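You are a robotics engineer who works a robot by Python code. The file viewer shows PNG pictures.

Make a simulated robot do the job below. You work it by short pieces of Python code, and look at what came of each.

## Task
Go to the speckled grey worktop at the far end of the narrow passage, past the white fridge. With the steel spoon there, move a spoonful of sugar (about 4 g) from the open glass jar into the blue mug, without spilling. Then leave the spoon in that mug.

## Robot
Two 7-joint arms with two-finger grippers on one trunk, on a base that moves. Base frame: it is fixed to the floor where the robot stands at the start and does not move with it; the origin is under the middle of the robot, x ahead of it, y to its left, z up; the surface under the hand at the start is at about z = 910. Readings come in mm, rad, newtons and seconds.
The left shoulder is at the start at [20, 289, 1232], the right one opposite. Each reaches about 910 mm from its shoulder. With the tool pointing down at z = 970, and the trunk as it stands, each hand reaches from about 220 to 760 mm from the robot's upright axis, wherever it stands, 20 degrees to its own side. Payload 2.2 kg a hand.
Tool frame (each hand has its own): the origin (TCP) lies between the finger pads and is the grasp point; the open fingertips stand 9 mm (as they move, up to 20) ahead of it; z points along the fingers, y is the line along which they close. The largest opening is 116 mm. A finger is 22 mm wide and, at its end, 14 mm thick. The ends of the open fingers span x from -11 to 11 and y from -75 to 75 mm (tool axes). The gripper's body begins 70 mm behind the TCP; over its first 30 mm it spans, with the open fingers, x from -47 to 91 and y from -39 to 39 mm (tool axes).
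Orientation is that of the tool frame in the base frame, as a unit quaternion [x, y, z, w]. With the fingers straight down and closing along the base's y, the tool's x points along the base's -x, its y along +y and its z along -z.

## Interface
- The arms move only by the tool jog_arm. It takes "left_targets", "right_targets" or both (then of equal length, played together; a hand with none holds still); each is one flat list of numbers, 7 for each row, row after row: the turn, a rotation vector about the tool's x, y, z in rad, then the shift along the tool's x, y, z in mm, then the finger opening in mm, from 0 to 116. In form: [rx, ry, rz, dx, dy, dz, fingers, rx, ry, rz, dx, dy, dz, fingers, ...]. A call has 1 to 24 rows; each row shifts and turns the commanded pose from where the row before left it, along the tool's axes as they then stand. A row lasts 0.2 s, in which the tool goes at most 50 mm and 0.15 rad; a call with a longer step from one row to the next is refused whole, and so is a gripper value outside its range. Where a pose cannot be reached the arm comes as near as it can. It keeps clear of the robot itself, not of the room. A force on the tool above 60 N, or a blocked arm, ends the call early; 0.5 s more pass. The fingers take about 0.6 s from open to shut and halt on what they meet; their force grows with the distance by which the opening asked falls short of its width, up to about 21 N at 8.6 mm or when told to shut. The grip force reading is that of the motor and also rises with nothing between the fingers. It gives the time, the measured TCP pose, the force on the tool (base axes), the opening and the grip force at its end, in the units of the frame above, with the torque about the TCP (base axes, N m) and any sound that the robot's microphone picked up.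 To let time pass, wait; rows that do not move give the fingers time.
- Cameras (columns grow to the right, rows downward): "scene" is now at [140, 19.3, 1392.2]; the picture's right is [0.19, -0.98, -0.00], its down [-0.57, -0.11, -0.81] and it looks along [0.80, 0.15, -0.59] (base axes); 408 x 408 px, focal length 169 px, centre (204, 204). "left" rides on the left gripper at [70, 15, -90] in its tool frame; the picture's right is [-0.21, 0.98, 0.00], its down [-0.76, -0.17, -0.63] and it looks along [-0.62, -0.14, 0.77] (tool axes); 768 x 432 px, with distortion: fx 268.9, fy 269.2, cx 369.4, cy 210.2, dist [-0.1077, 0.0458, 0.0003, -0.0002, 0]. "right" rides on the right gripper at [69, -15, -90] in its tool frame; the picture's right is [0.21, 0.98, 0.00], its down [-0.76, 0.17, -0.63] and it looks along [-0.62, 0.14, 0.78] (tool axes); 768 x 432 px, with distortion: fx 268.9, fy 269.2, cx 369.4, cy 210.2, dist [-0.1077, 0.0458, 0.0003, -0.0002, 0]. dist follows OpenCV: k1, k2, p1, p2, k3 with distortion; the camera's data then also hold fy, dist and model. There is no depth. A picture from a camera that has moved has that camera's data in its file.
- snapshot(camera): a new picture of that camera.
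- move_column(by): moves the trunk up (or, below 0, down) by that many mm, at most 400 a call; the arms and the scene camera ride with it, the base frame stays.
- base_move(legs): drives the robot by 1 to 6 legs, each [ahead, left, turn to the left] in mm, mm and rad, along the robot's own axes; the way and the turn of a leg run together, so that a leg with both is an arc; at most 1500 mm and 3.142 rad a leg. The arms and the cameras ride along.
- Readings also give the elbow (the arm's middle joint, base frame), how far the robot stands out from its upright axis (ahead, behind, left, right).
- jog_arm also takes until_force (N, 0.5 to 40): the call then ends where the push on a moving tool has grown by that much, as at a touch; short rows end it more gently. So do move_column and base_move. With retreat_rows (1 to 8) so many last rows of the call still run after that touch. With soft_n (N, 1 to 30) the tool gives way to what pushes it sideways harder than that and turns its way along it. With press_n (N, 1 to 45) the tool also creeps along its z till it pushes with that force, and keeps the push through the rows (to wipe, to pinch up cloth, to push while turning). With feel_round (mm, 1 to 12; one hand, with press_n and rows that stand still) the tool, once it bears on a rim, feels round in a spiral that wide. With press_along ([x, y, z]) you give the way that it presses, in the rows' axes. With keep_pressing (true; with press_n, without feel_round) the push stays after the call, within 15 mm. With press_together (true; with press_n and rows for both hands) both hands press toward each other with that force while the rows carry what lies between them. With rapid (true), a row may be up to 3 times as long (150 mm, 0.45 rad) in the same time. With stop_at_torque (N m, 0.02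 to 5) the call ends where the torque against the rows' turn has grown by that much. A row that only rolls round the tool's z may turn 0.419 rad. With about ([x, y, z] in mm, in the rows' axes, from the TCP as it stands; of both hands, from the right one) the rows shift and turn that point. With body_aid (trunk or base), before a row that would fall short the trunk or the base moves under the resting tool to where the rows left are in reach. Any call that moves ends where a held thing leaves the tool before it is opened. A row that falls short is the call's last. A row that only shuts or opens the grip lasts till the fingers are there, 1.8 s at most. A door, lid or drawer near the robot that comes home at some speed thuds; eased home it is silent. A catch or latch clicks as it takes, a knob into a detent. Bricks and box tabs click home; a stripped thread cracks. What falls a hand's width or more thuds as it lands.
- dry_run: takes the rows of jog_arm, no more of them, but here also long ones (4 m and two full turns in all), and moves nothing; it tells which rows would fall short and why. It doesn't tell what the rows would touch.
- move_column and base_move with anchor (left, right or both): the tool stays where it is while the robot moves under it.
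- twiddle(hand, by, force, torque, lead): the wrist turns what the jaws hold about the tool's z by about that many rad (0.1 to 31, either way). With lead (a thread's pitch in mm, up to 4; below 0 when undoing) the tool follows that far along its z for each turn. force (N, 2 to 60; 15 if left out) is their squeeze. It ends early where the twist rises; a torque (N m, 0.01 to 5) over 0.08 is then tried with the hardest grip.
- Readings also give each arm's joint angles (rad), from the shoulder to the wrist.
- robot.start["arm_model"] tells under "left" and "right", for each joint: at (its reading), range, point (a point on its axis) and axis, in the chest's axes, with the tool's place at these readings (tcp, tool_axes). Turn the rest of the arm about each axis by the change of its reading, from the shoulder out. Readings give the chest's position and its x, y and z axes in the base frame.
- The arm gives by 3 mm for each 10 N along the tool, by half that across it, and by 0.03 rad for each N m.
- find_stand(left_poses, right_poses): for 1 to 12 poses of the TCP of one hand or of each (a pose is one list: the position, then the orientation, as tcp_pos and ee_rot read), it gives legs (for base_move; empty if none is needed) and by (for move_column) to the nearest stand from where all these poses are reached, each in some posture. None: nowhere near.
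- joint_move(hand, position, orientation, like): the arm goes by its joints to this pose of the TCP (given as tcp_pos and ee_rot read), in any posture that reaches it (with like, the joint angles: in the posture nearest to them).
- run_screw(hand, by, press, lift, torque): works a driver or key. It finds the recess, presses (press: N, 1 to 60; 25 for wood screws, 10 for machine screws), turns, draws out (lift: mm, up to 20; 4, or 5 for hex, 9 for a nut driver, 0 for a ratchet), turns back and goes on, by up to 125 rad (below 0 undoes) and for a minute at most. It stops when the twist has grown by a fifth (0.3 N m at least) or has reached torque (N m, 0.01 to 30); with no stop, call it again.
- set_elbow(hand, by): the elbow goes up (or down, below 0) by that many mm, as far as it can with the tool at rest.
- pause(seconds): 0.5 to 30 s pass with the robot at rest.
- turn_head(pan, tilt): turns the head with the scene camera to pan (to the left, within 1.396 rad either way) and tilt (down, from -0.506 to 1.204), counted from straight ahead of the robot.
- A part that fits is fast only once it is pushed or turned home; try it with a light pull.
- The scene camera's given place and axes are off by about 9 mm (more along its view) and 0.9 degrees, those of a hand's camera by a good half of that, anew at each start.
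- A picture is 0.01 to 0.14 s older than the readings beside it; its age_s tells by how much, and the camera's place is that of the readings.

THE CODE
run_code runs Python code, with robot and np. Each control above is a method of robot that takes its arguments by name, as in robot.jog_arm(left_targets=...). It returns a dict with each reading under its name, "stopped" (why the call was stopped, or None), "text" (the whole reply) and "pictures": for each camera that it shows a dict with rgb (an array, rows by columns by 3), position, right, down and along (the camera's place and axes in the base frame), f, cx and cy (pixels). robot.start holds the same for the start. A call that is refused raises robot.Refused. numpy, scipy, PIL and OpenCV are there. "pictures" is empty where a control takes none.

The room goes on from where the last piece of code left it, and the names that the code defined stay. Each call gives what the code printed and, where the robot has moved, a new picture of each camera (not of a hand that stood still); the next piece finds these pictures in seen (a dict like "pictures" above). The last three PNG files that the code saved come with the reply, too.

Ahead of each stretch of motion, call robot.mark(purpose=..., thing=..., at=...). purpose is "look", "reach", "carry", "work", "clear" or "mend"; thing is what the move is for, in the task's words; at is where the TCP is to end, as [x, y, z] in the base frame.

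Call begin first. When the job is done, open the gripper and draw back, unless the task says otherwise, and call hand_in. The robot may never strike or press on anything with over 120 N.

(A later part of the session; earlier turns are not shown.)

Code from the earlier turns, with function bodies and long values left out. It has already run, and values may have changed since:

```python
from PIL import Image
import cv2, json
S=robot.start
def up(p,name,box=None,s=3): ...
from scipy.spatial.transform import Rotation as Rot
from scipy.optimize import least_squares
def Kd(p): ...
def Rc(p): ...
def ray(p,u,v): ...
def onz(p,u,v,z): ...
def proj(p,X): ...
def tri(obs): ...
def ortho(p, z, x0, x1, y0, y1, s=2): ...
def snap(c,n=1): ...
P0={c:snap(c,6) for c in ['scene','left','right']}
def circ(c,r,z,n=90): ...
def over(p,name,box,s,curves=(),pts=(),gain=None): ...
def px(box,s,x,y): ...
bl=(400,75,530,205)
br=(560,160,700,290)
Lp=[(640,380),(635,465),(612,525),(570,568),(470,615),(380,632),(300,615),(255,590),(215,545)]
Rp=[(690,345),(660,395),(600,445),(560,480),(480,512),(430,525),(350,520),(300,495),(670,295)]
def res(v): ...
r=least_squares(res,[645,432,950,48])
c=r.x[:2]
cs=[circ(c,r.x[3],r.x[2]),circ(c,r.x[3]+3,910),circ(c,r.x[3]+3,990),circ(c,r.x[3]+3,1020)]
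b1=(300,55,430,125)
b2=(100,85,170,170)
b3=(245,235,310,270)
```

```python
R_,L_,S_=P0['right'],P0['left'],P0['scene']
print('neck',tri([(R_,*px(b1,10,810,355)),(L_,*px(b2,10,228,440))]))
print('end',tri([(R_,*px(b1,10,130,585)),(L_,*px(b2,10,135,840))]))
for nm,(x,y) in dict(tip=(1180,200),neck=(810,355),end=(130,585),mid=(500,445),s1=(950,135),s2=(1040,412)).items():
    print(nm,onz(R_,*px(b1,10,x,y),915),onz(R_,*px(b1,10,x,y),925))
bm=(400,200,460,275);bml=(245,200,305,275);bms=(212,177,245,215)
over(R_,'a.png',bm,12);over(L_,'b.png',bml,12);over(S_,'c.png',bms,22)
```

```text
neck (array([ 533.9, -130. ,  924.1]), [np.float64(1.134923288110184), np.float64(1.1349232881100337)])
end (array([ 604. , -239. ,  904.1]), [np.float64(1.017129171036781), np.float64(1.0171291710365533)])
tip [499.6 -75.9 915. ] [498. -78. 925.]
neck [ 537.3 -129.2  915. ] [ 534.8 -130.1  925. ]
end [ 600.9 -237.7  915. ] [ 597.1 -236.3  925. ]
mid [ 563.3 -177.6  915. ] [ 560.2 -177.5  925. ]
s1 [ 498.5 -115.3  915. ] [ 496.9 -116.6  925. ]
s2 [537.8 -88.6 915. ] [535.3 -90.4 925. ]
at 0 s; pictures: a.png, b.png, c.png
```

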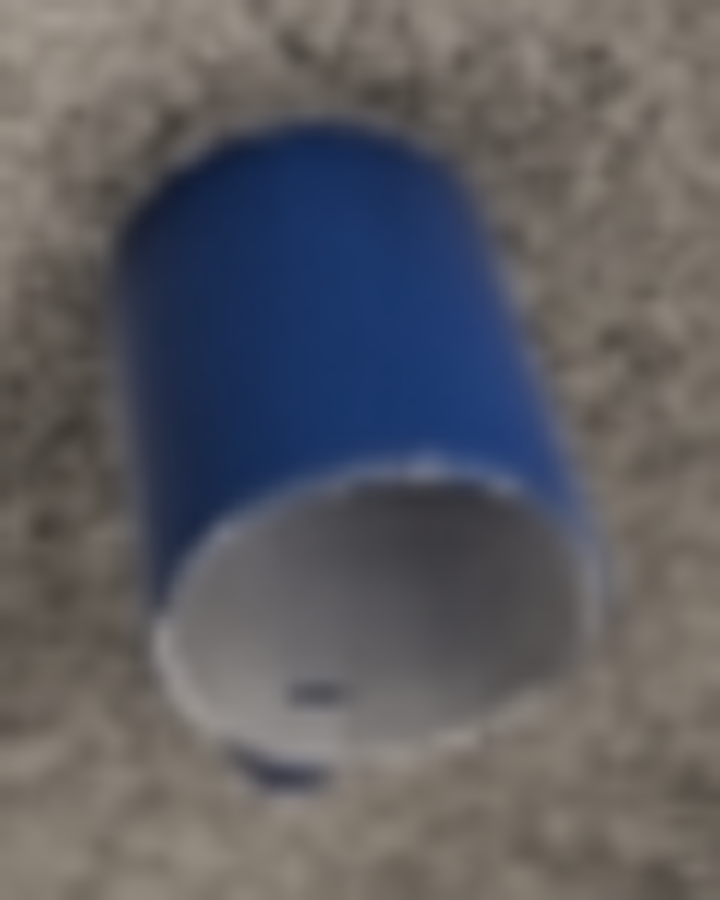

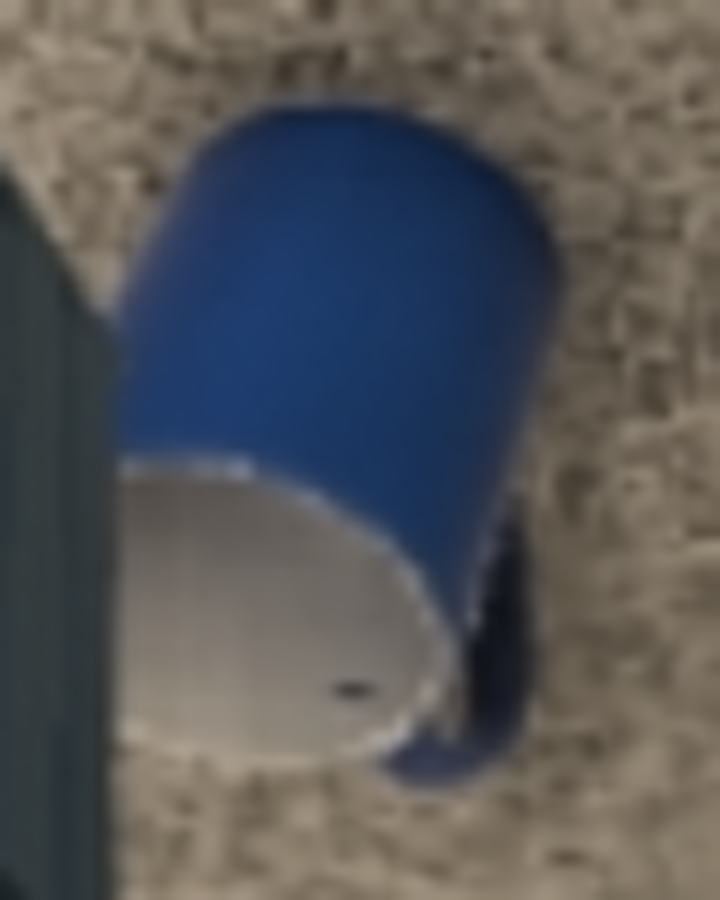

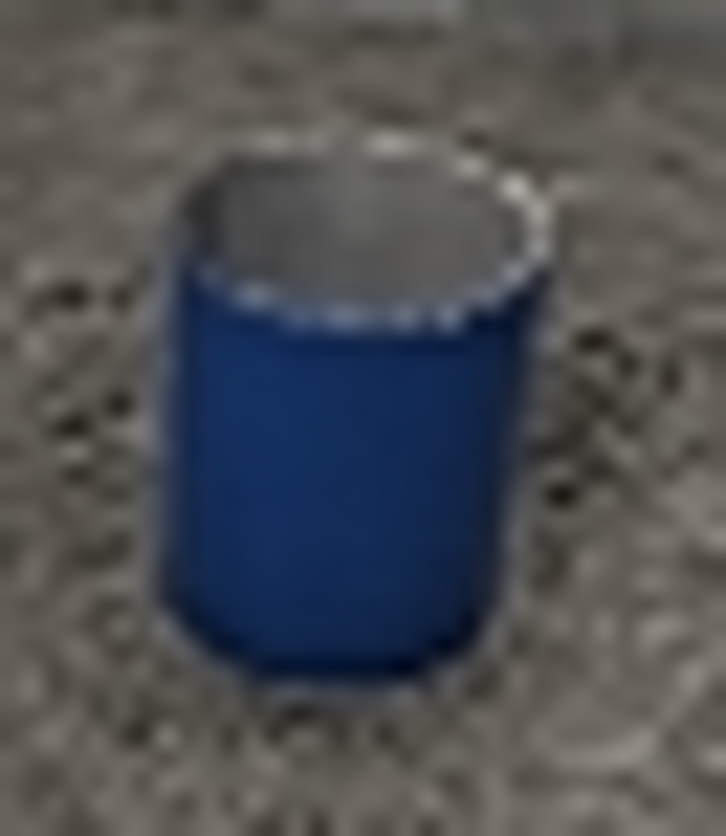

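```python
Rp=[(160,640),(185,570),(225,528),(330,478),(430,465),(510,485),(575,540),(598,610),(540,695),(460,738),(350,757),(230,738),(178,695)]
Lp=[(130,462),(240,468),(320,498),(395,552),(452,645),(430,700),(385,745),(260,762),(130,730)]
def fitcirc(obs,v0):
    def res(v):
        o=[]
        for p,b,s,L in obs:
            for x,y in L:
                X=onz(p,*px(b,s,x,y),v[2]); o.append(np.hypot(*(X[:2]-v[:2]))-v[3])
        return o
    r=least_squares(res,v0); return r.x,np.std(r.fun)
print('mug',fitcirc([(R_,bm,12,Rp),(L_,bml,12,Lp)],[808,42,1000,38]))
# table height by texture correlation
def gray(a): return cv2.cvtColor(a,cv2.COLOR_RGB2GRAY).astype(np.float32)
for (x0,y0) in [(520,100),(600,100),(680,100),(560,0),(640,-60),(560,220),(650,220)]:
    a=gray(ortho(R_,910,x0-40,x0+40,y0-40,y0+40,2)); b=gray(ortho(L_,910,x0-60,x0+60,y0-60,y0+60,2))
    hp=lambda a:cv2.GaussianBlur(a,(0,0),3)-cv2.GaussianBlur(a,(0,0),12)
    m=cv2.matchTemplate(hp(b),hp(a),cv2.TM_CCOEFF_NORMED); _,mx,_,loc=cv2.minMaxLoc(m)
    d=-(np.array([loc[1],loc[0]])-40)/2
    A=np.array([x0,y0,910.]);B=A+[d[0],d[1],0]
    print((x0,y0),round(mx,2),d,tri([(R_,*proj(R_,A)[0]),(L_,*proj(L_,B)[0])]))
```

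```text
mug (array([ 803.2,   43.1, 1006.1,   37.6]), np.float64(1.4863322892038102))
(520, 100) 0.96 [2. 0.] (array([521. , 100.1, 909.8]), [np.float64(0.9429562489453813), np.float64(0.9429562489453106)])
(600, 100) 0.94 [ 1. -1.] (array([600.2,  99.6, 910.8]), [np.float64(0.457147010596), np.float64(0.4571470105958334)])
(680, 100) 0.91 [-0.5 -1.5] (array([679.1,  99.2, 911.3]), [np.float64(0.22942984223323695), np.float64(0.22942984223329424)])
(560, 0) 0.94 [1. 1.] (array([560.8,   0.4, 908.9]), [np.float64(0.40620171091088475), np.float64(0.4062017109105495)])
(640, -60) 0.92 [-0.5  1.5] (array([640.3, -59.7, 908.7]), [np.float64(0.3131330726377518), np.float64(0.3131330726377409)])
(560, 220) 0.94 [ 2. -2.] (array([560.5, 218.6, 911.8]), [np.float64(0.9919132214709827), np.float64(0.9919132214709573)])
(650, 220) 0.87 [ 1. -3.] (array([649.2, 217.8, 912.8]), [np.float64(0.49077336816760503), np.float64(0.49077336816767786)])
at 0 s; pictures: none, as the robot has not moved
```

```python
np.set_printoptions(precision=2,suppress=True)
R0=Rot.from_matrix(np.diag([-1.,1,-1]))
def ori(h,lam,roll=0): return Rot.from_euler('z',h,degrees=True)*Rot.from_euler('y',lam,degrees=True)*Rot.from_euler('x',roll,degrees=True)*R0
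last=S
def pose(hand='right',r=None):
    r=r or last; return np.array(r[hand+'_tcp_pos'],float),Rot.from_quat(r[hand+'_ee_rot'])
def mkrows(wps,hand='right',start=None):
    p,R=start or pose(hand); rows=[]
    for q,Q,w in wps:
        rows+=list((R.inv()*Q).as_rotvec())+list(R.inv().apply(np.array(q)-p))+[float(w)]
        p,R=np.array(q,float),Q
    return [float(x) for x in rows]
def ease(n,a=0.25):
    t=(np.arange(n)+.5)/n; v=np.minimum(1,np.minimum(t,1-t)/a+0.1); return np.cumsum(v)/v.sum()
def line(p0,Q0,w0,p1,Q1,w1,n,a=0.25):
    rv=(Q0.inv()*Q1).as_rotvec()
    return [(np.array(p0)+(np.array(p1)-p0)*s,Q0*Rot.from_rotvec(rv*s),w0+(w1-w0)*s) for s in ease(n,a)]
def mx(rows):
    a=np.array(rows).reshape(-1,7); return len(a),np.linalg.norm(a[:,:3],axis=1).max().round(3),np.linalg.norm(a[:,3:6],axis=1).max().round(1)
def show(r,keys=('right_tcp_pos','right_ee_rot','right_contact_force','right_moment','right_width','right_finger_force','right_joint angles','right_elbow','stands out')):
    print('stopped',r['stopped'],'t',r.get('time'))
    for k in keys: print(' ',k,r.get(k))
p,Q=pose()
wp=line(p,Q,114,[590,-219,1020],ori(122.8,-8),40,19,0.2)
rows=mkrows(wp);print(mx(rows))
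d=robot.dry_run(right_targets=rows); print(d)
print(onz(S_,365,195,910),onz(S_,407,250,910),onz(S_,8,208,910),onz(S_,100,162,910))
print(onz(R_,135,240,910),onz(R_,72,0,910))
```

```text
(19, np.float64(0.135), np.float64(18.9))
{'stopped': None, 'text': 'every row is in reach', 'every row is in reach': '', 'pictures': {}}
[1035.88 -672.28  910.  ] [ 658.34 -613.3   910.  ] [ 588.42 1050.78  910.  ] [1174.56 1009.63  910.  ]
[1036.33 -684.37  910.  ] [ 513.07 -587.97  910.  ]
at 0 s; pictures: scene
```

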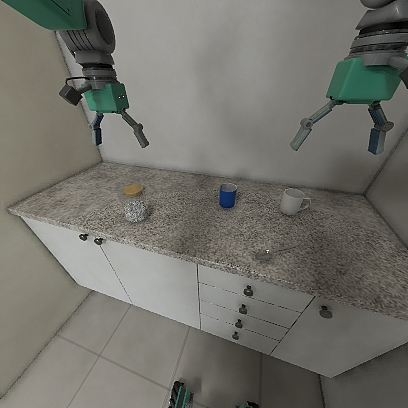

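```python
robot.mark(purpose='reach',thing='steel spoon',at=[582,-206,930])
last=robot.jog_arm(right_targets=rows); show(last)
P1={c:snap(c,3) for c in ['scene','left','right']}
up(P1['right'],'a.png',(200,60,600,432),3)
```

```text
stopped None t 5.5
  right_tcp_pos [589.1, -219.2, 1021.8]
  right_ee_rot [0.876, -0.477, -0.063, -0.032]
  right_contact_force [-0.1, -0.7, 1.0]
  right_moment [0.04, 0.0, 0.02]
  right_width 38.4
  right_finger_force 0.1
  right_joint angles [1.998, 0.426, 0.82, 1.374, -0.881, -1.136, -1.529]
  right_elbow [339.3, -419.1, 1354.1]
  stands out [673.0, 274.0, 393.0, 503.0]
at 6 s; pictures: scene, right, a.png
```

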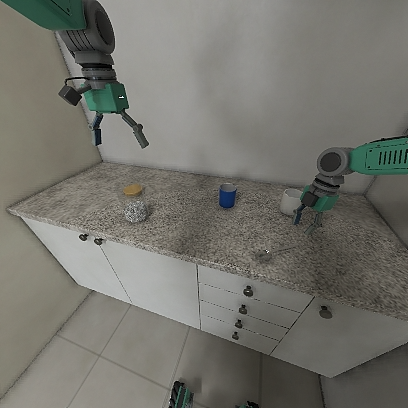

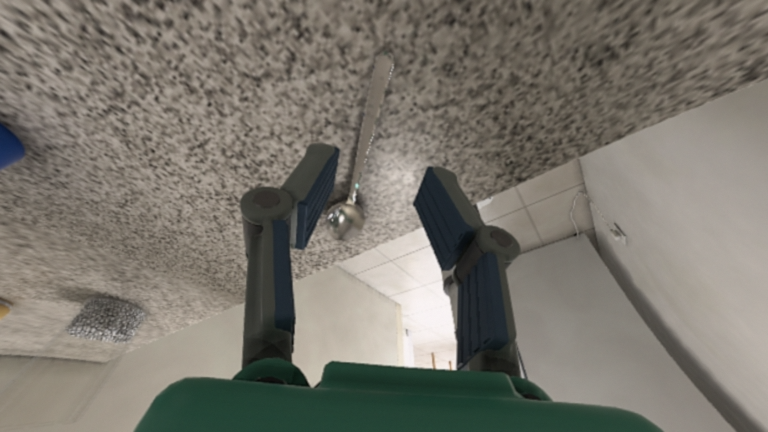

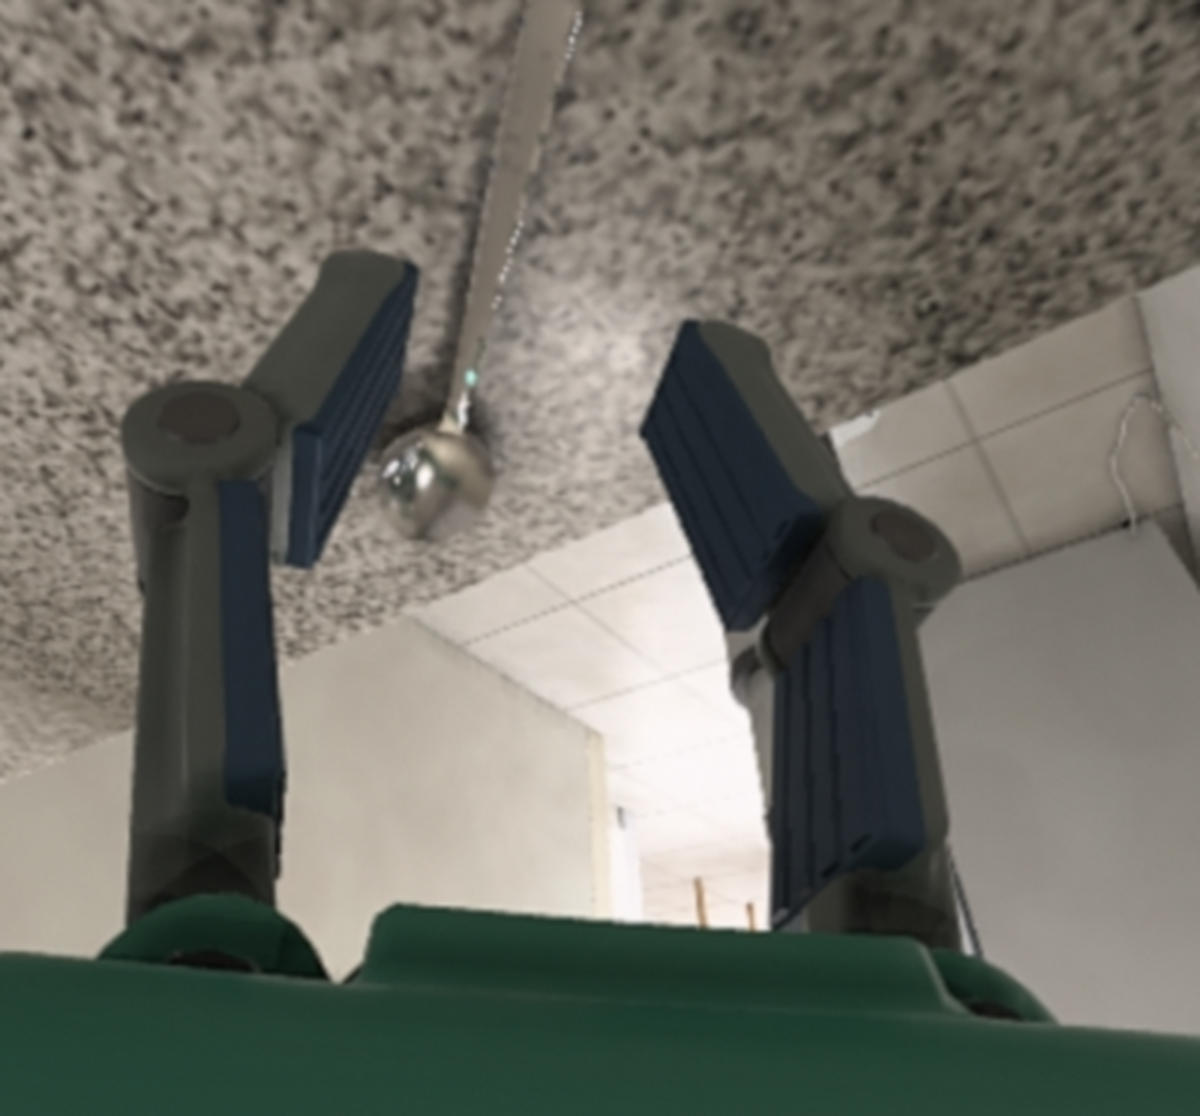

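```python
R1=P1['right']
bj=(30,275,170,400)
cs=[circ((640,425),46,965),circ((640,425),49,910),circ((640,425),49,1020),circ((640,425),49,1040)]
over(R1,'a.png',bj,8,gain=2.5)
over(R1,'b.png',bj,8,cs)
bs=(310,40,420,250)
over(R1,'c.png',bs,6,gain=1.6)
```

```text
at 6 s; pictures: a.png, b.png, c.png
```

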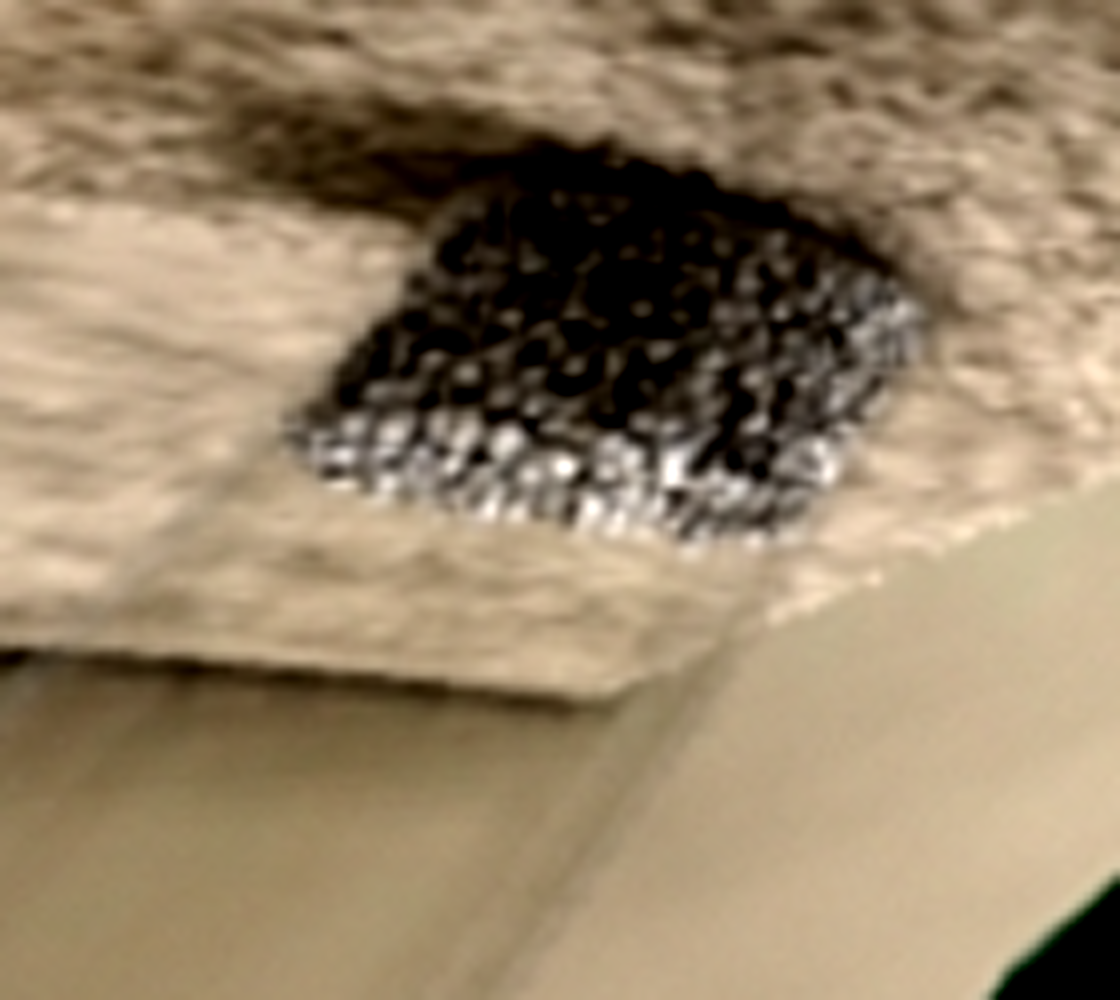

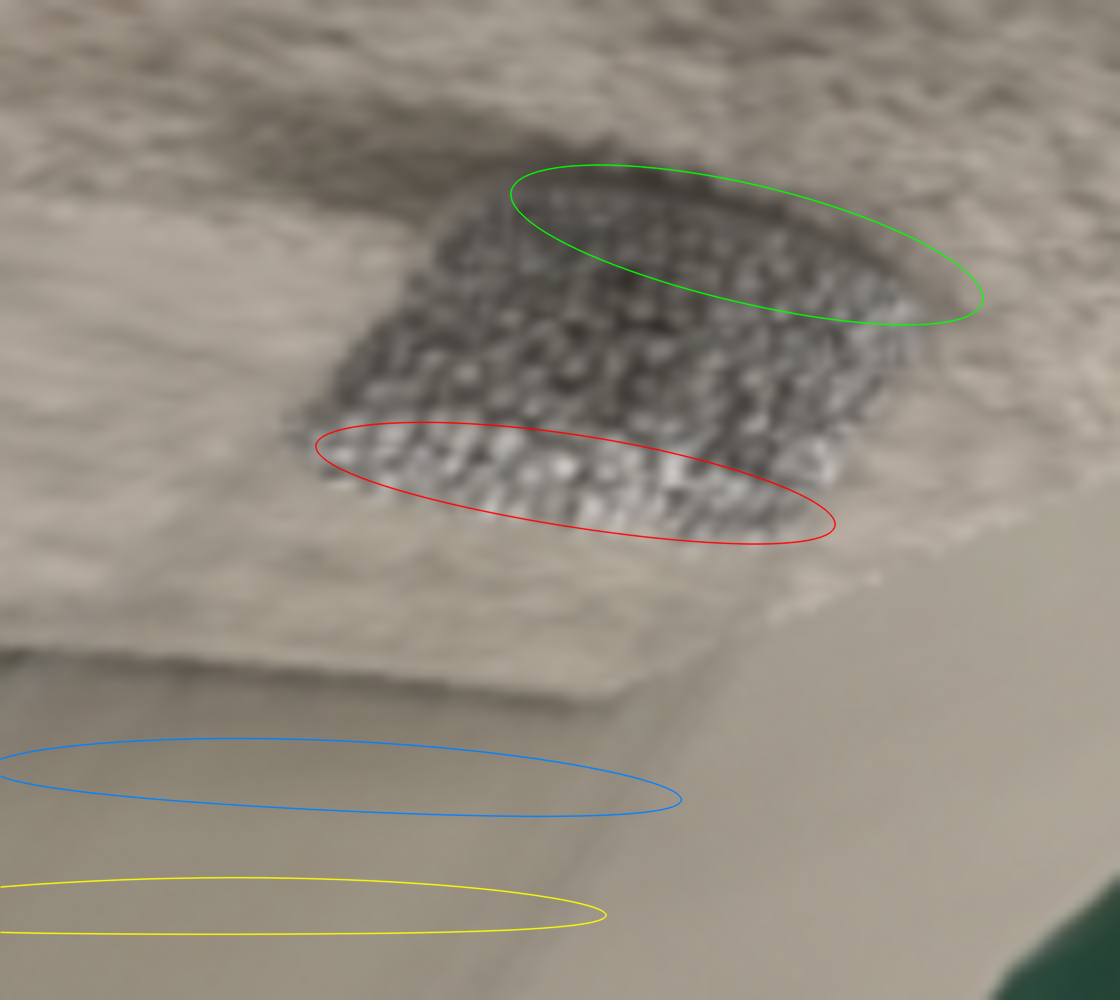

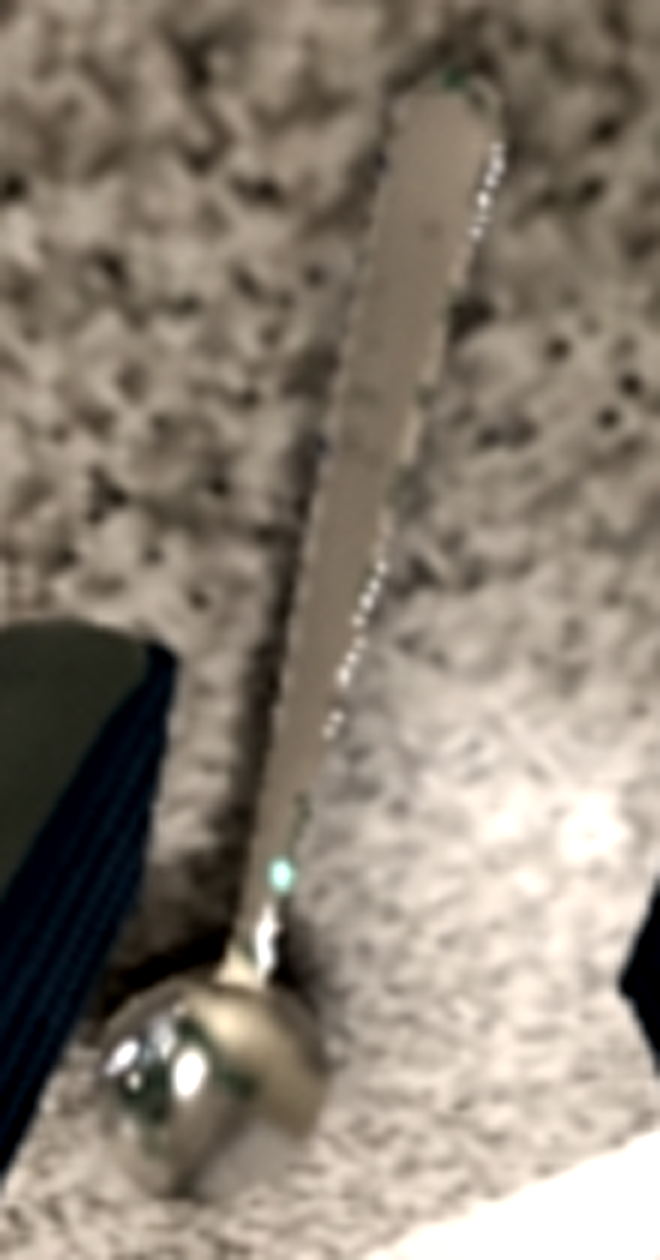

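```python
R1=snap('right',16)
bj=(0,300,160,432)
def enh(p,name,box,s,g=10,sig=8,curves=()):
    a=p['f32'].mean(2); a=cv2.GaussianBlur(a,(0,0),0.8)-cv2.GaussianBlur(a,(0,0),sig)
    q=dict(p); q['f32']=np.repeat((a*g+128)[...,None],3,2); return over(q,name,box,s,curves)
enh(R1,'a.png',bj,7,25,5)
cs=[circ((644,425),50,z) for z in (1020,1040,1060,1080)]
enh(R1,'b.png',bj,7,25,5,cs)
enh(P0['scene'],'c.png',(100,155,170,230),14,5,6,cs)
```

```text
at 6 s; pictures: a.png, b.png, c.png
```

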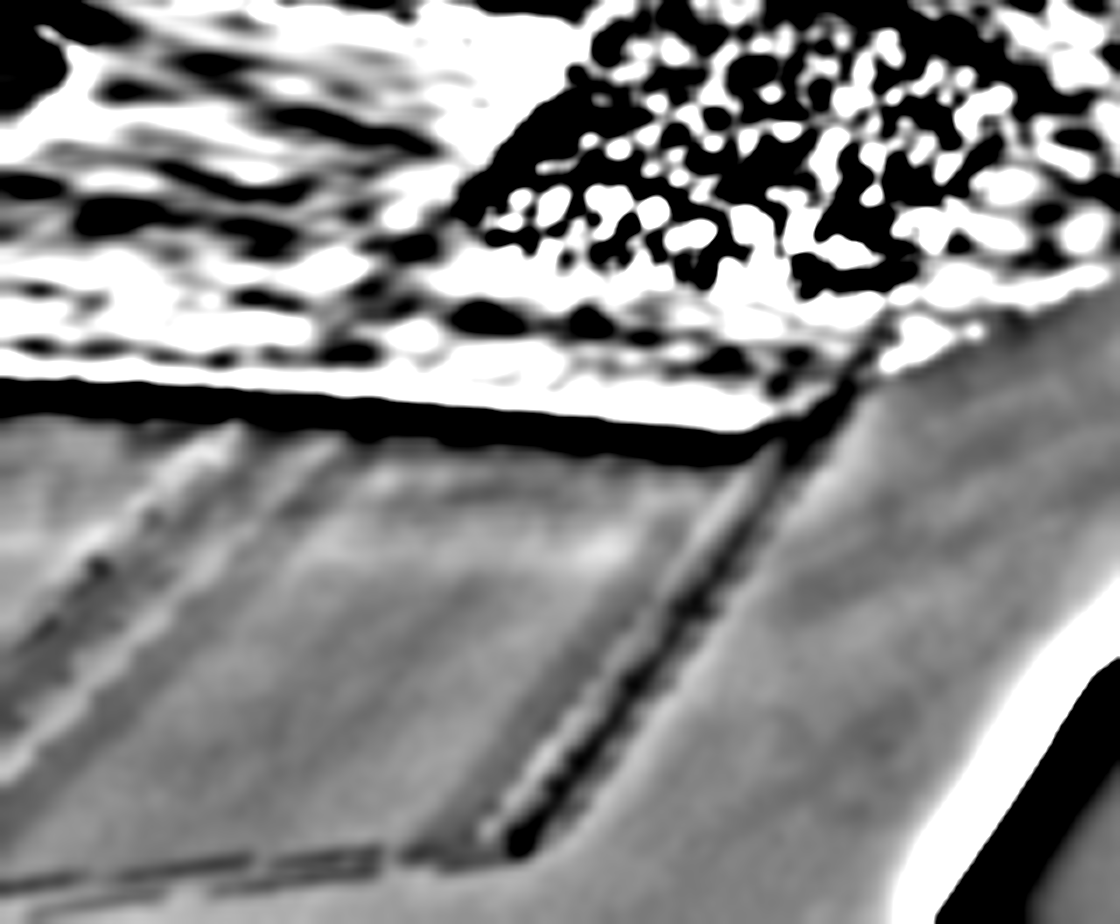

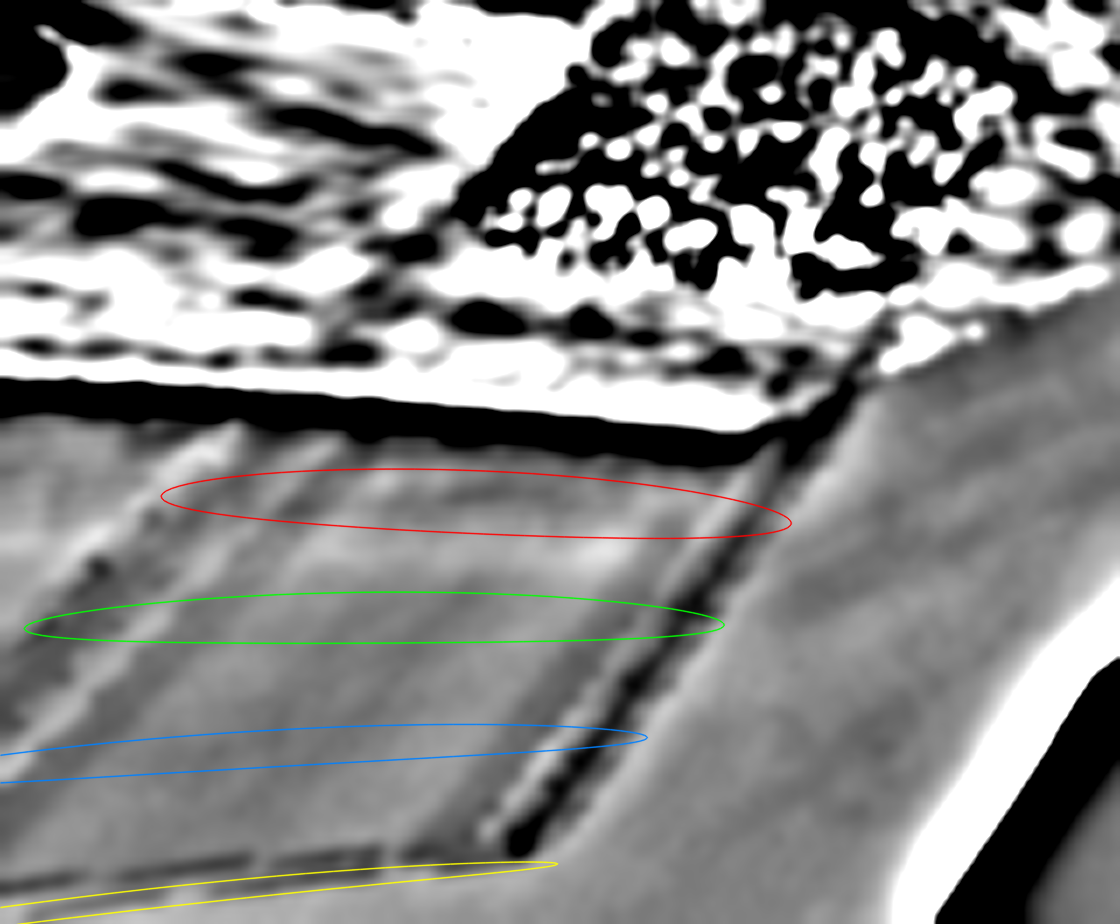

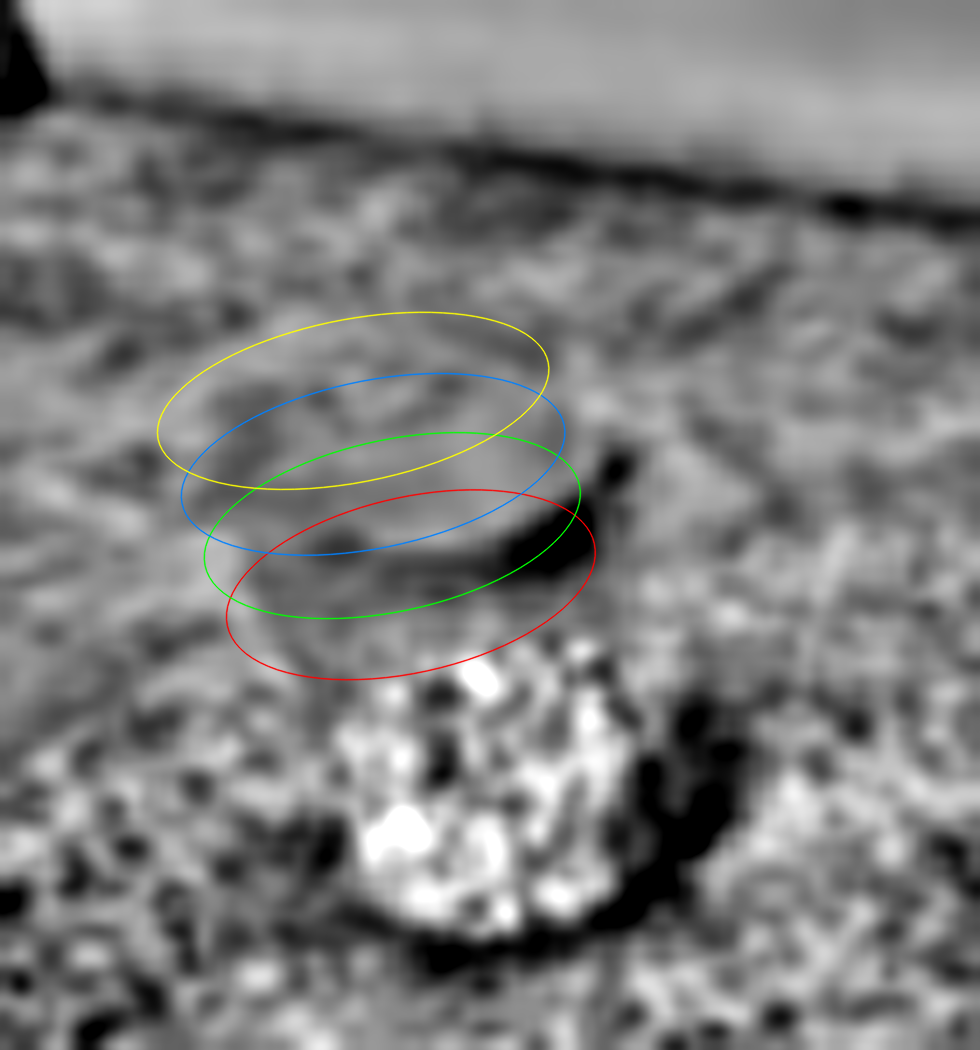

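```python
def hp(a,s1=1.5,s2=8): return cv2.GaussianBlur(a,(0,0),s1)-cv2.GaussianBlur(a,(0,0),s2)
def matches(pa,pb,xs,ys,half=22,srch=16,thr=0.72,z=910,s1=2.5):
    out=[]
    for x0 in xs:
        for y0 in ys:
            A=np.array([x0,y0,z],float); ok=True
            for p in (pa,pb):
                if (A-p['position'])@p['along']<30: ok=False;break
                u,v=proj(p,A)[0]; h,w=p['rgb'].shape[:2]
                if not(15<u<w-15 and 10<v<h-10): ok=False
            if not ok: continue
            a=hp(gray(ortho(pa,z,x0-half,x0+half,y0-half,y0+half,2)),s1,12); H=half+srch
            b=hp(gray(ortho(pb,z,x0-H,x0+H,y0-H,y0+H,2)),s1,12)
            m=cv2.matchTemplate(b,a,cv2.TM_CCOEFF_NORMED); _,mxv,_,(c,r)=cv2.minMaxLoc(m)
            if mxv<thr or min(r,c)<1 or max(r,c)>=m.shape[0]-1: continue
            sub=lambda a,b,c:(a-c)/(2*(a-2*b+c))
            d=-(np.array([r+sub(*m[r-1:r+2,c]),c+sub(*m[r,c-1:c+2])])-2*srch)/2
            out.append((proj(pa,A)[0],proj(pb,A+[d[0],d[1],0])[0],A,d,mxv))
    return out
def adj(p,v):
    q=dict(p); R=Rc(p); q['position']=np.array(p['position'])+R@v[:3]
    R2=R@Rot.from_rotvec(v[3:]/1000).as_matrix(); q['right'],q['down'],q['along']=R2.T; return q
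xs=np.arange(480,900,35);ys=np.arange(-500,620,35)
def free(ms):
    bad=[((540,-140),45),((520,-105),55),((575,-195),40),((600,-235),40),((650,435),110),((840,45),100),((850,-250),110),((830,550),90),((680,490),90)]
    return [m for m in ms if m[2][0]>458+.1216*m[2][1]+28 and all(np.hypot(*(m[2][:2]-c))>r for c,r in bad)]
pairs=[('right',R_,'right',R1),('left',L_,'right',R1),('left',L_,'right',R_)]
MS=[free(matches(a,b,xs,ys)) for _,a,_,b in pairs]
print([len(m) for m in MS])
def rays(p,uv):
    K,d=Kd(p); x=cv2.undistortPointsIter(np.array(uv,float).reshape(-1,1,2),K,d,None,None,(3,100,1e-9))[:,0]
    return np.c_[x,np.ones(len(x))]
pre=[(rays(a,[m[0] for m in ms]),rays(b,[m[1] for m in ms])) for (_,a,_,b),ms in zip(pairs,MS)]
def hit(p,x,z):
    r=x@Rc(p).T; return p['position']+r*((z-p['position'][2])/r[:,2])[:,None]
def res(v):
    C={'right':v[:6],'left':v[6:12]};o=[]
    for (na,a,nb,b),(xa,xb) in zip(pairs,pre):
        o.append((hit(adj(a,C[na]),xa,v[12])-hit(adj(b,C[nb]),xb,v[12]))[:,:2].ravel())
    o.append(v[:12]/np.array([3,3,3,6,6,6]*2)); o.append([(v[12]-910)/3])
    return np.concatenate(o)
v0=np.r_[np.zeros(12),910]; print(np.std(res(v0)))
r=least_squares(res,v0,loss='soft_l1',f_scale=0.7); print(r.x,np.median(abs(r.fun)))
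CAL={'right':r.x[:6],'left':r.x[6:12]}; ZT=r.x[12]
```

```text
[80, 60, 153]
4.414122478436663
[ -4.13   1.54   5.68   2.87  -0.13   2.28  -0.16   2.71  -0.76   0.9
  -0.67  -4.58 908.59] 0.09571363332565852
at 6 s; pictures: none, as the robot has not moved
```

```python
def C(p,c): return adj(p,CAL[c])
Rr,Lr,R1r=C(R_,'right'),C(L_,'left'),C(R1,'right')
x0,x1,y0,y1=480,625,-260,-60
ims=[ortho(p,915,x0,x1,y0,y1,5) for p in (Rr,Lr,R1r)]
for im,k in zip(ims,'abc'):
    a=np.clip((im.astype(float)-im.mean())*1.7+128,0,255).astype(np.uint8).copy()
    for x in range(480,626,20): cv2.line(a,(0,(x1-x)*5),(12,(x1-x)*5),(255,0,0)); cv2.putText(a,str(x),(14,(x1-x)*5+4),0,.4,(255,0,0))
    Image.fromarray(a).save(k+'.png')
```

```text
at 6 s; pictures: a.png, b.png, c.png
```

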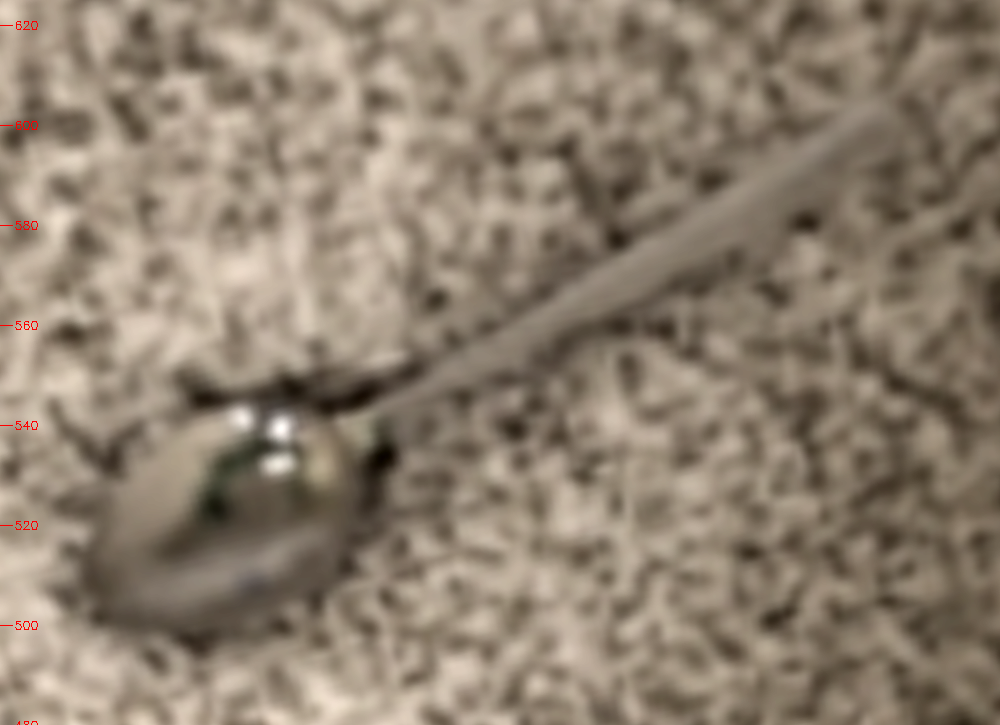

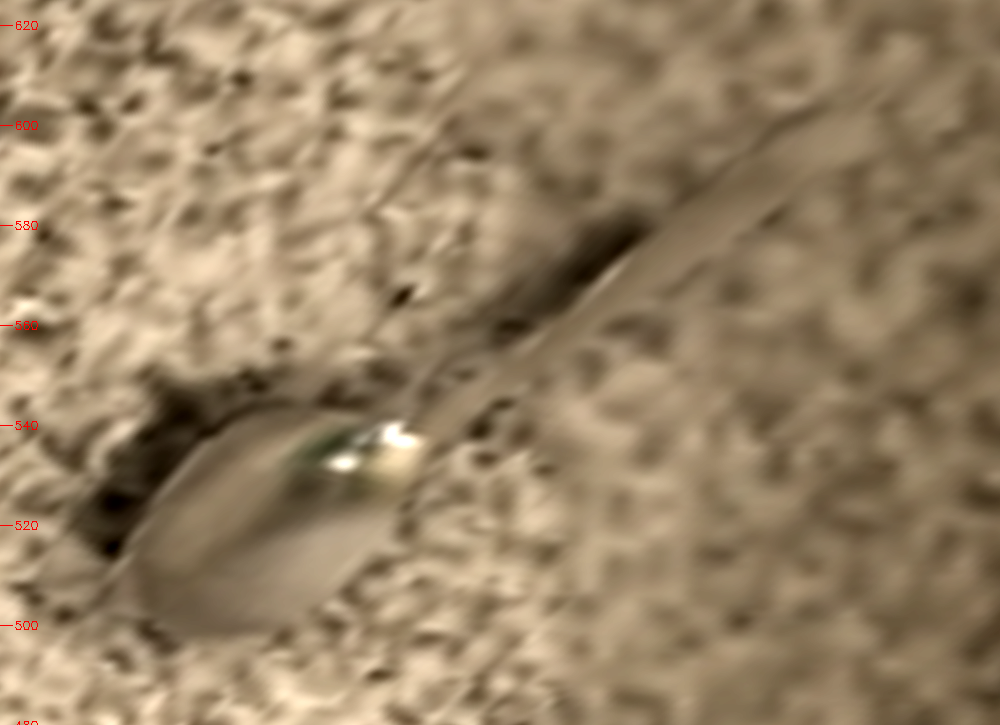

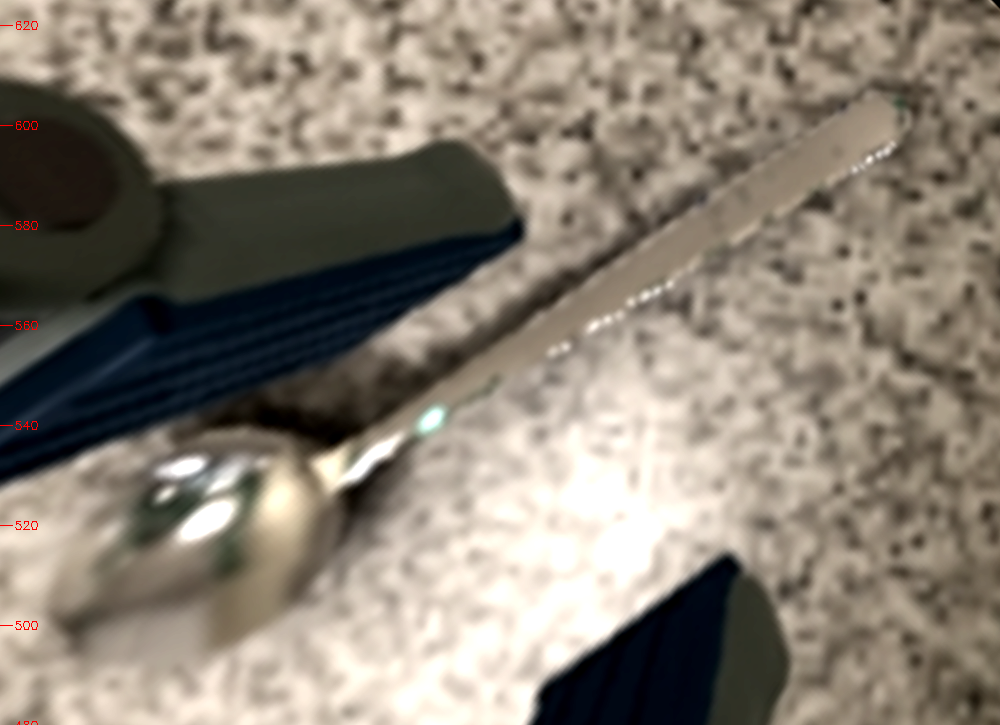

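```python
def o2(p,c,r): 
    X=np.array([625-r/5,-60-c/5,915.]); d=X-p['position']; return p['position'],d/np.linalg.norm(d)
OA=[(85,580),(92,530),(125,470),(180,420),(240,400),(300,405),(365,480),(355,530),(320,590),(260,625),(190,637),(120,622)]
OB=[(128,575),(150,510),(200,445),(250,412),(310,405),(360,415),(415,475),(400,525),(350,585),(290,625),(210,635),(150,615)]
OC=[(50,600),(70,545),(130,478),(190,438),(250,427),(300,445),(338,510),(325,560),(285,612),(220,650),(140,663),(70,645)]
def res(v):
    Rm=(Rot.from_euler('z',v[3],degrees=True)*Rot.from_euler('y',v[4],degrees=True)).as_matrix(); o=[]
    for p,L in [(Rr,OA),(Lr,OB),(R1r,OC)]:
        for c,r in L:
            O,d=o2(p,c,r); O=(O-v[:3])@Rm; d=d@Rm; X=O-d*O[2]/d[2]
            o.append((np.hypot(X[0]/v[5],X[1]/v[6])-1)*25)
    return o
r=least_squares(res,[520,-105,922,122,0,31,21]); print(r.x,np.std(r.fun)); BW=r.x
def tri2(L):
    A=np.zeros((3,3));b=np.zeros(3)
    for O,d in L: M=np.eye(3)-np.outer(d,d);A+=M;b+=M@O
    return np.linalg.solve(A,b)
print('end',tri2([o2(Rr,885,112),o2(R1r,903,103)]))
print('neck',tri2([o2(Rr,350,440),o2(Lr,412,445),o2(R1r,318,475)]))
# handle centre line: intersect left-view rays with the vertical plane of the spoon
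e=np.array([625-103/5,-60-903/5]);n_=np.array([625-475/5,-60-318/5]); 
for z in (911,913,915):
    O,d=o2(R1r,903,103); print(z,O+d*(z-O[2])/d[2])
O,d=o2(R1r,903,103);E=O+d*(912-O[2])/d[2]; u=BW[:2]-E[:2];u/=np.linalg.norm(u);print('heading',np.degrees(np.arctan2(u[1],u[0])),np.linalg.norm(BW[:2]-E[:2])+BW[5])
nn=np.array([-u[1],u[0],0])
for p,L in [(Lr,[(430,420),(480,385),(560,335),(640,280),(720,220),(800,160)]),(Rr,[(400,410),(480,365),(560,318),(640,268),(720,220),(800,168)])]:
    for c,r in L:
        O,d=o2(p,c,r); X=O+d*((E-O)@nn)/(d@nn); print(round((X-E)[:2]@u,1),round(X[2],1))
# finger tips seen in tool frame
p,Q=pose(); print(Q.inv().apply(R1r['position']-p))
for uv in [(339,149),(429,167),(414,204),(303,249)]:
    O,d=ray(R1r,*uv);O=Q.inv().apply(O-p);d=Q.inv().apply(d)
    print(uv,O+d*(11-O[0])/d[0],O+d*(-11-O[0])/d[0])
```

```text
[ 519.91 -106.53  922.24  121.55    0.23   29.82   20.29] 0.9604871676237522
end [ 603.86 -238.67  910.17]
neck [ 534.96 -131.3   924.58]
911 [ 603.52 -239.89  911.  ]
913 [ 603.96 -240.25  913.  ]
915 [ 604.4 -240.6  915. ]
heading 122.1198448955309 187.49027645235694
120.5 922.4
107.0 921.0
88.5 921.1
67.2 919.2
42.9 915.2
18.1 911.1
117.5 921.9
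99.1 918.5
80.4 916.3
61.5 916.2
42.6 914.7
23.8 915.9
[ 63.61 -17.11 -84.47]
(339, 149) [ 11.   -18.79  19.3 ] [-11.   -19.49  62.69]
(429, 167) [11.   21.34 19.2 ] [-11.    37.42  62.55]
(414, 204) [ 11.    10.26 -10.58] [-11.    21.71  20.32]
(303, 249) [ 11.   -22.85 -38.26] [-11.   -25.25 -18.93]
at 6 s; pictures: none, as the robot has not moved
```

```python
robot.mark(purpose='reach',thing='steel spoon',at=[591,-218.4,929])
p,Q=pose(); Qg=ori(122.1,-3)
rows=mkrows(line(p,Q,40,[591,-218.4,938],Qg,27,6,0.3));print(mx(rows))
last=robot.jog_arm(right_targets=rows); show(last)
R2=C(snap('right',3),'right')
p,Q=pose()
over(R2,'a.png',(270,60,500,330),4,[np.array([p+Q.apply([x,0,24]) for x in (40,-170)])],gain=1.4)
```

```text
(6, np.float64(0.019), np.float64(18.1))
stopped None t 7.7
  right_tcp_pos [590.1, -217.7, 935.2]
  right_ee_rot [0.874, -0.485, -0.022, -0.014]
  right_contact_force [0.5, -0.3, -0.6]
  right_moment [0.0, 0.04, -0.05]
  right_width 24.6
  right_finger_force 0.0
  right_joint angles [1.892, 0.363, 0.744, 1.375, -0.997, -0.97, -1.438]
  right_elbow [355.9, -397.8, 1323.1]
  stands out [670.0, 274.0, 393.0, 482.0]
at 8 s; pictures: scene, right, a.png
```

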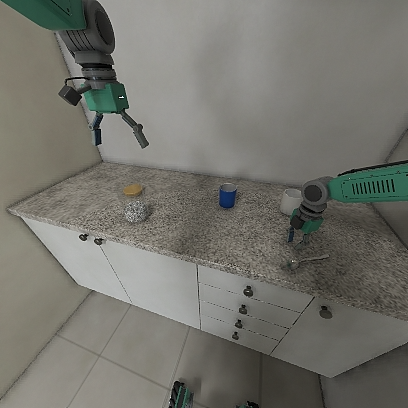

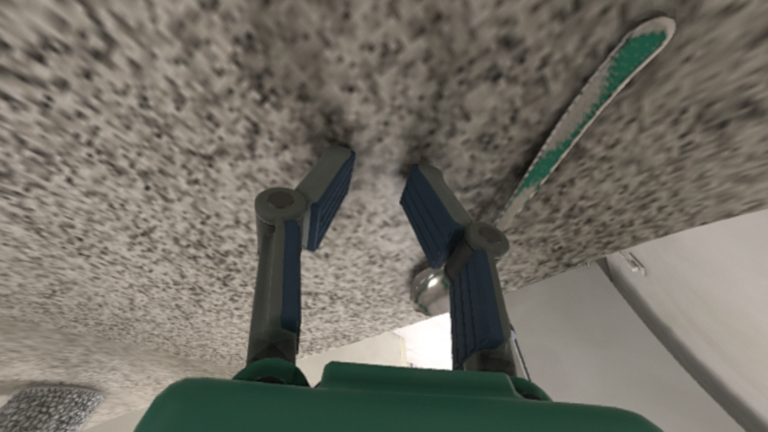

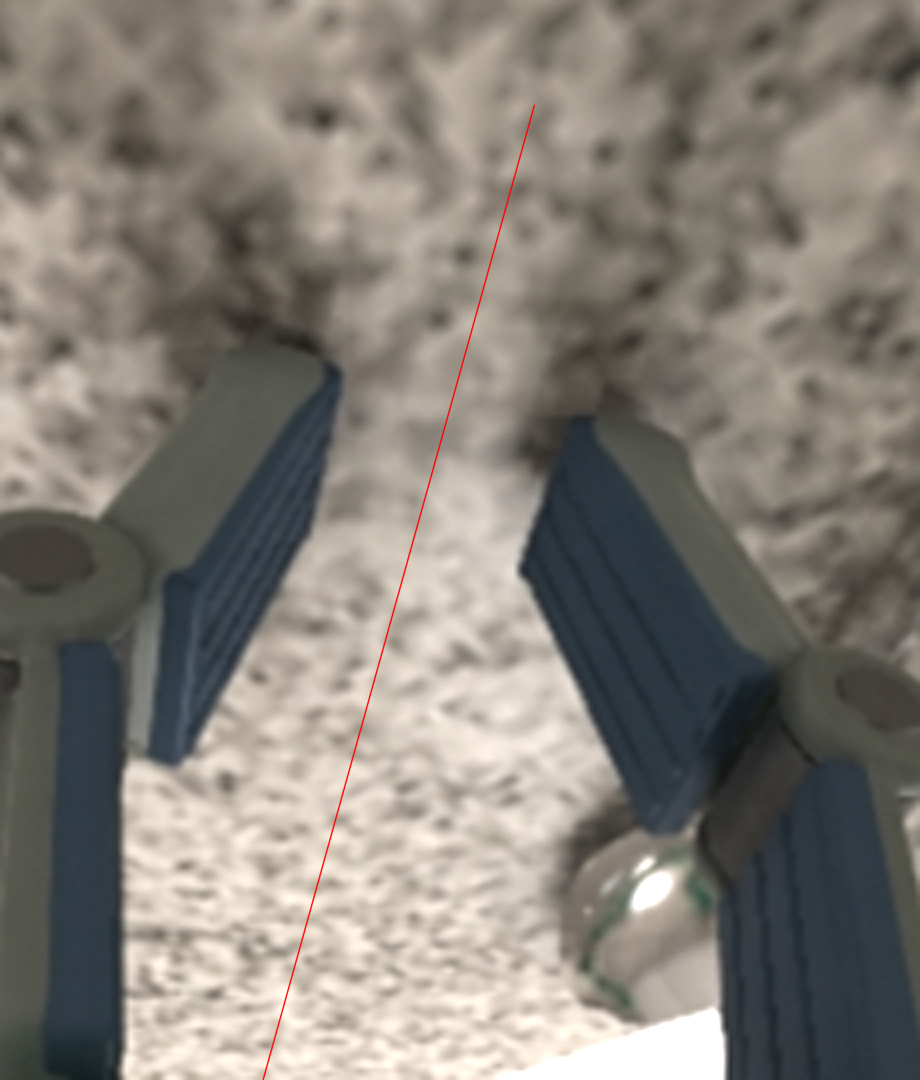

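```python
P2={c:snap(c,4) for c in ['scene','left','right']}
R2=C(P2['right'],'right');L2=C(P2['left'],'left')
x0,x1,y0,y1=430,630,-330,-90
ims=[ortho(p,913,x0,x1,y0,y1,4) for p in (R2,L2)]
for im,k in zip(ims,'ab'):
    a=np.clip((im.astype(float)-im.mean())*1.5+128,0,255).astype(np.uint8).copy()
    Image.fromarray(a).save(k+'.png')
d=np.abs(P2['scene']['f32']/P2['scene']['f32'].mean()-P0['scene']['f32']/P0['scene']['f32'].mean()).mean(2)*600
Image.fromarray(np.vstack([cv2.resize(P2['scene']['rgb'][150:300,90:380],None,fx=4,fy=4,interpolation=cv2.INTER_CUBIC),cv2.resize(np.repeat(np.clip(d,0,255).astype(np.uint8)[150:300,90:380,None],3,2),None,fx=4,fy=4)])).save('c.png')
print(last['text'])
```

```text
time: 7.7
left_tcp_pos: [530.0, 318.1, 1271.5]
left_ee_rot: [0.0, 1.0, 0.0, -0.001]
left_contact_force: [0.4, -0.5, 0.8]
left_moment: [0.0, 0.02, 0.01]
left_width: 114.4
left_finger_force: 0.0
left_joint angles: [2.73, 0.021, -0.058, 1.463, 0.005, -1.265, -0.063]
left_elbow: [195.7, 300.5, 1556.0]
right_tcp_pos: [590.1, -217.7, 935.2]
right_ee_rot: [0.874, -0.485, -0.022, -0.014]
right_contact_force: [0.5, -0.3, -0.6]
right_moment: [0.0, 0.04, -0.05]
right_width: 24.6
right_finger_force: 0.0
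right_joint angles: [1.892, 0.363, 0.744, 1.375, -0.997, -0.97, -1.438]
right_elbow: [355.9, -397.8, 1323.1]
right joints allow a turn about the tool's z of: [5.411, -1.571]
trunk travel left (down, up): [-375.0, 115.0]
robot x, y, heading: [-1.4, -0.4, -0.005]
stands out: [670.0, 274.0, 393.0, 482.0]
chest position: [6.2, -0.5, 1232.4]
chest axes: [[1.0, 0.0, -0.0047], [0.0, 1.0, 0.0001], [0.0047, -0.0001, 1.0]]
head pan, tilt: [0.19, 0.621]
at 8 s; pictures: a.png, b.png, c.png
```

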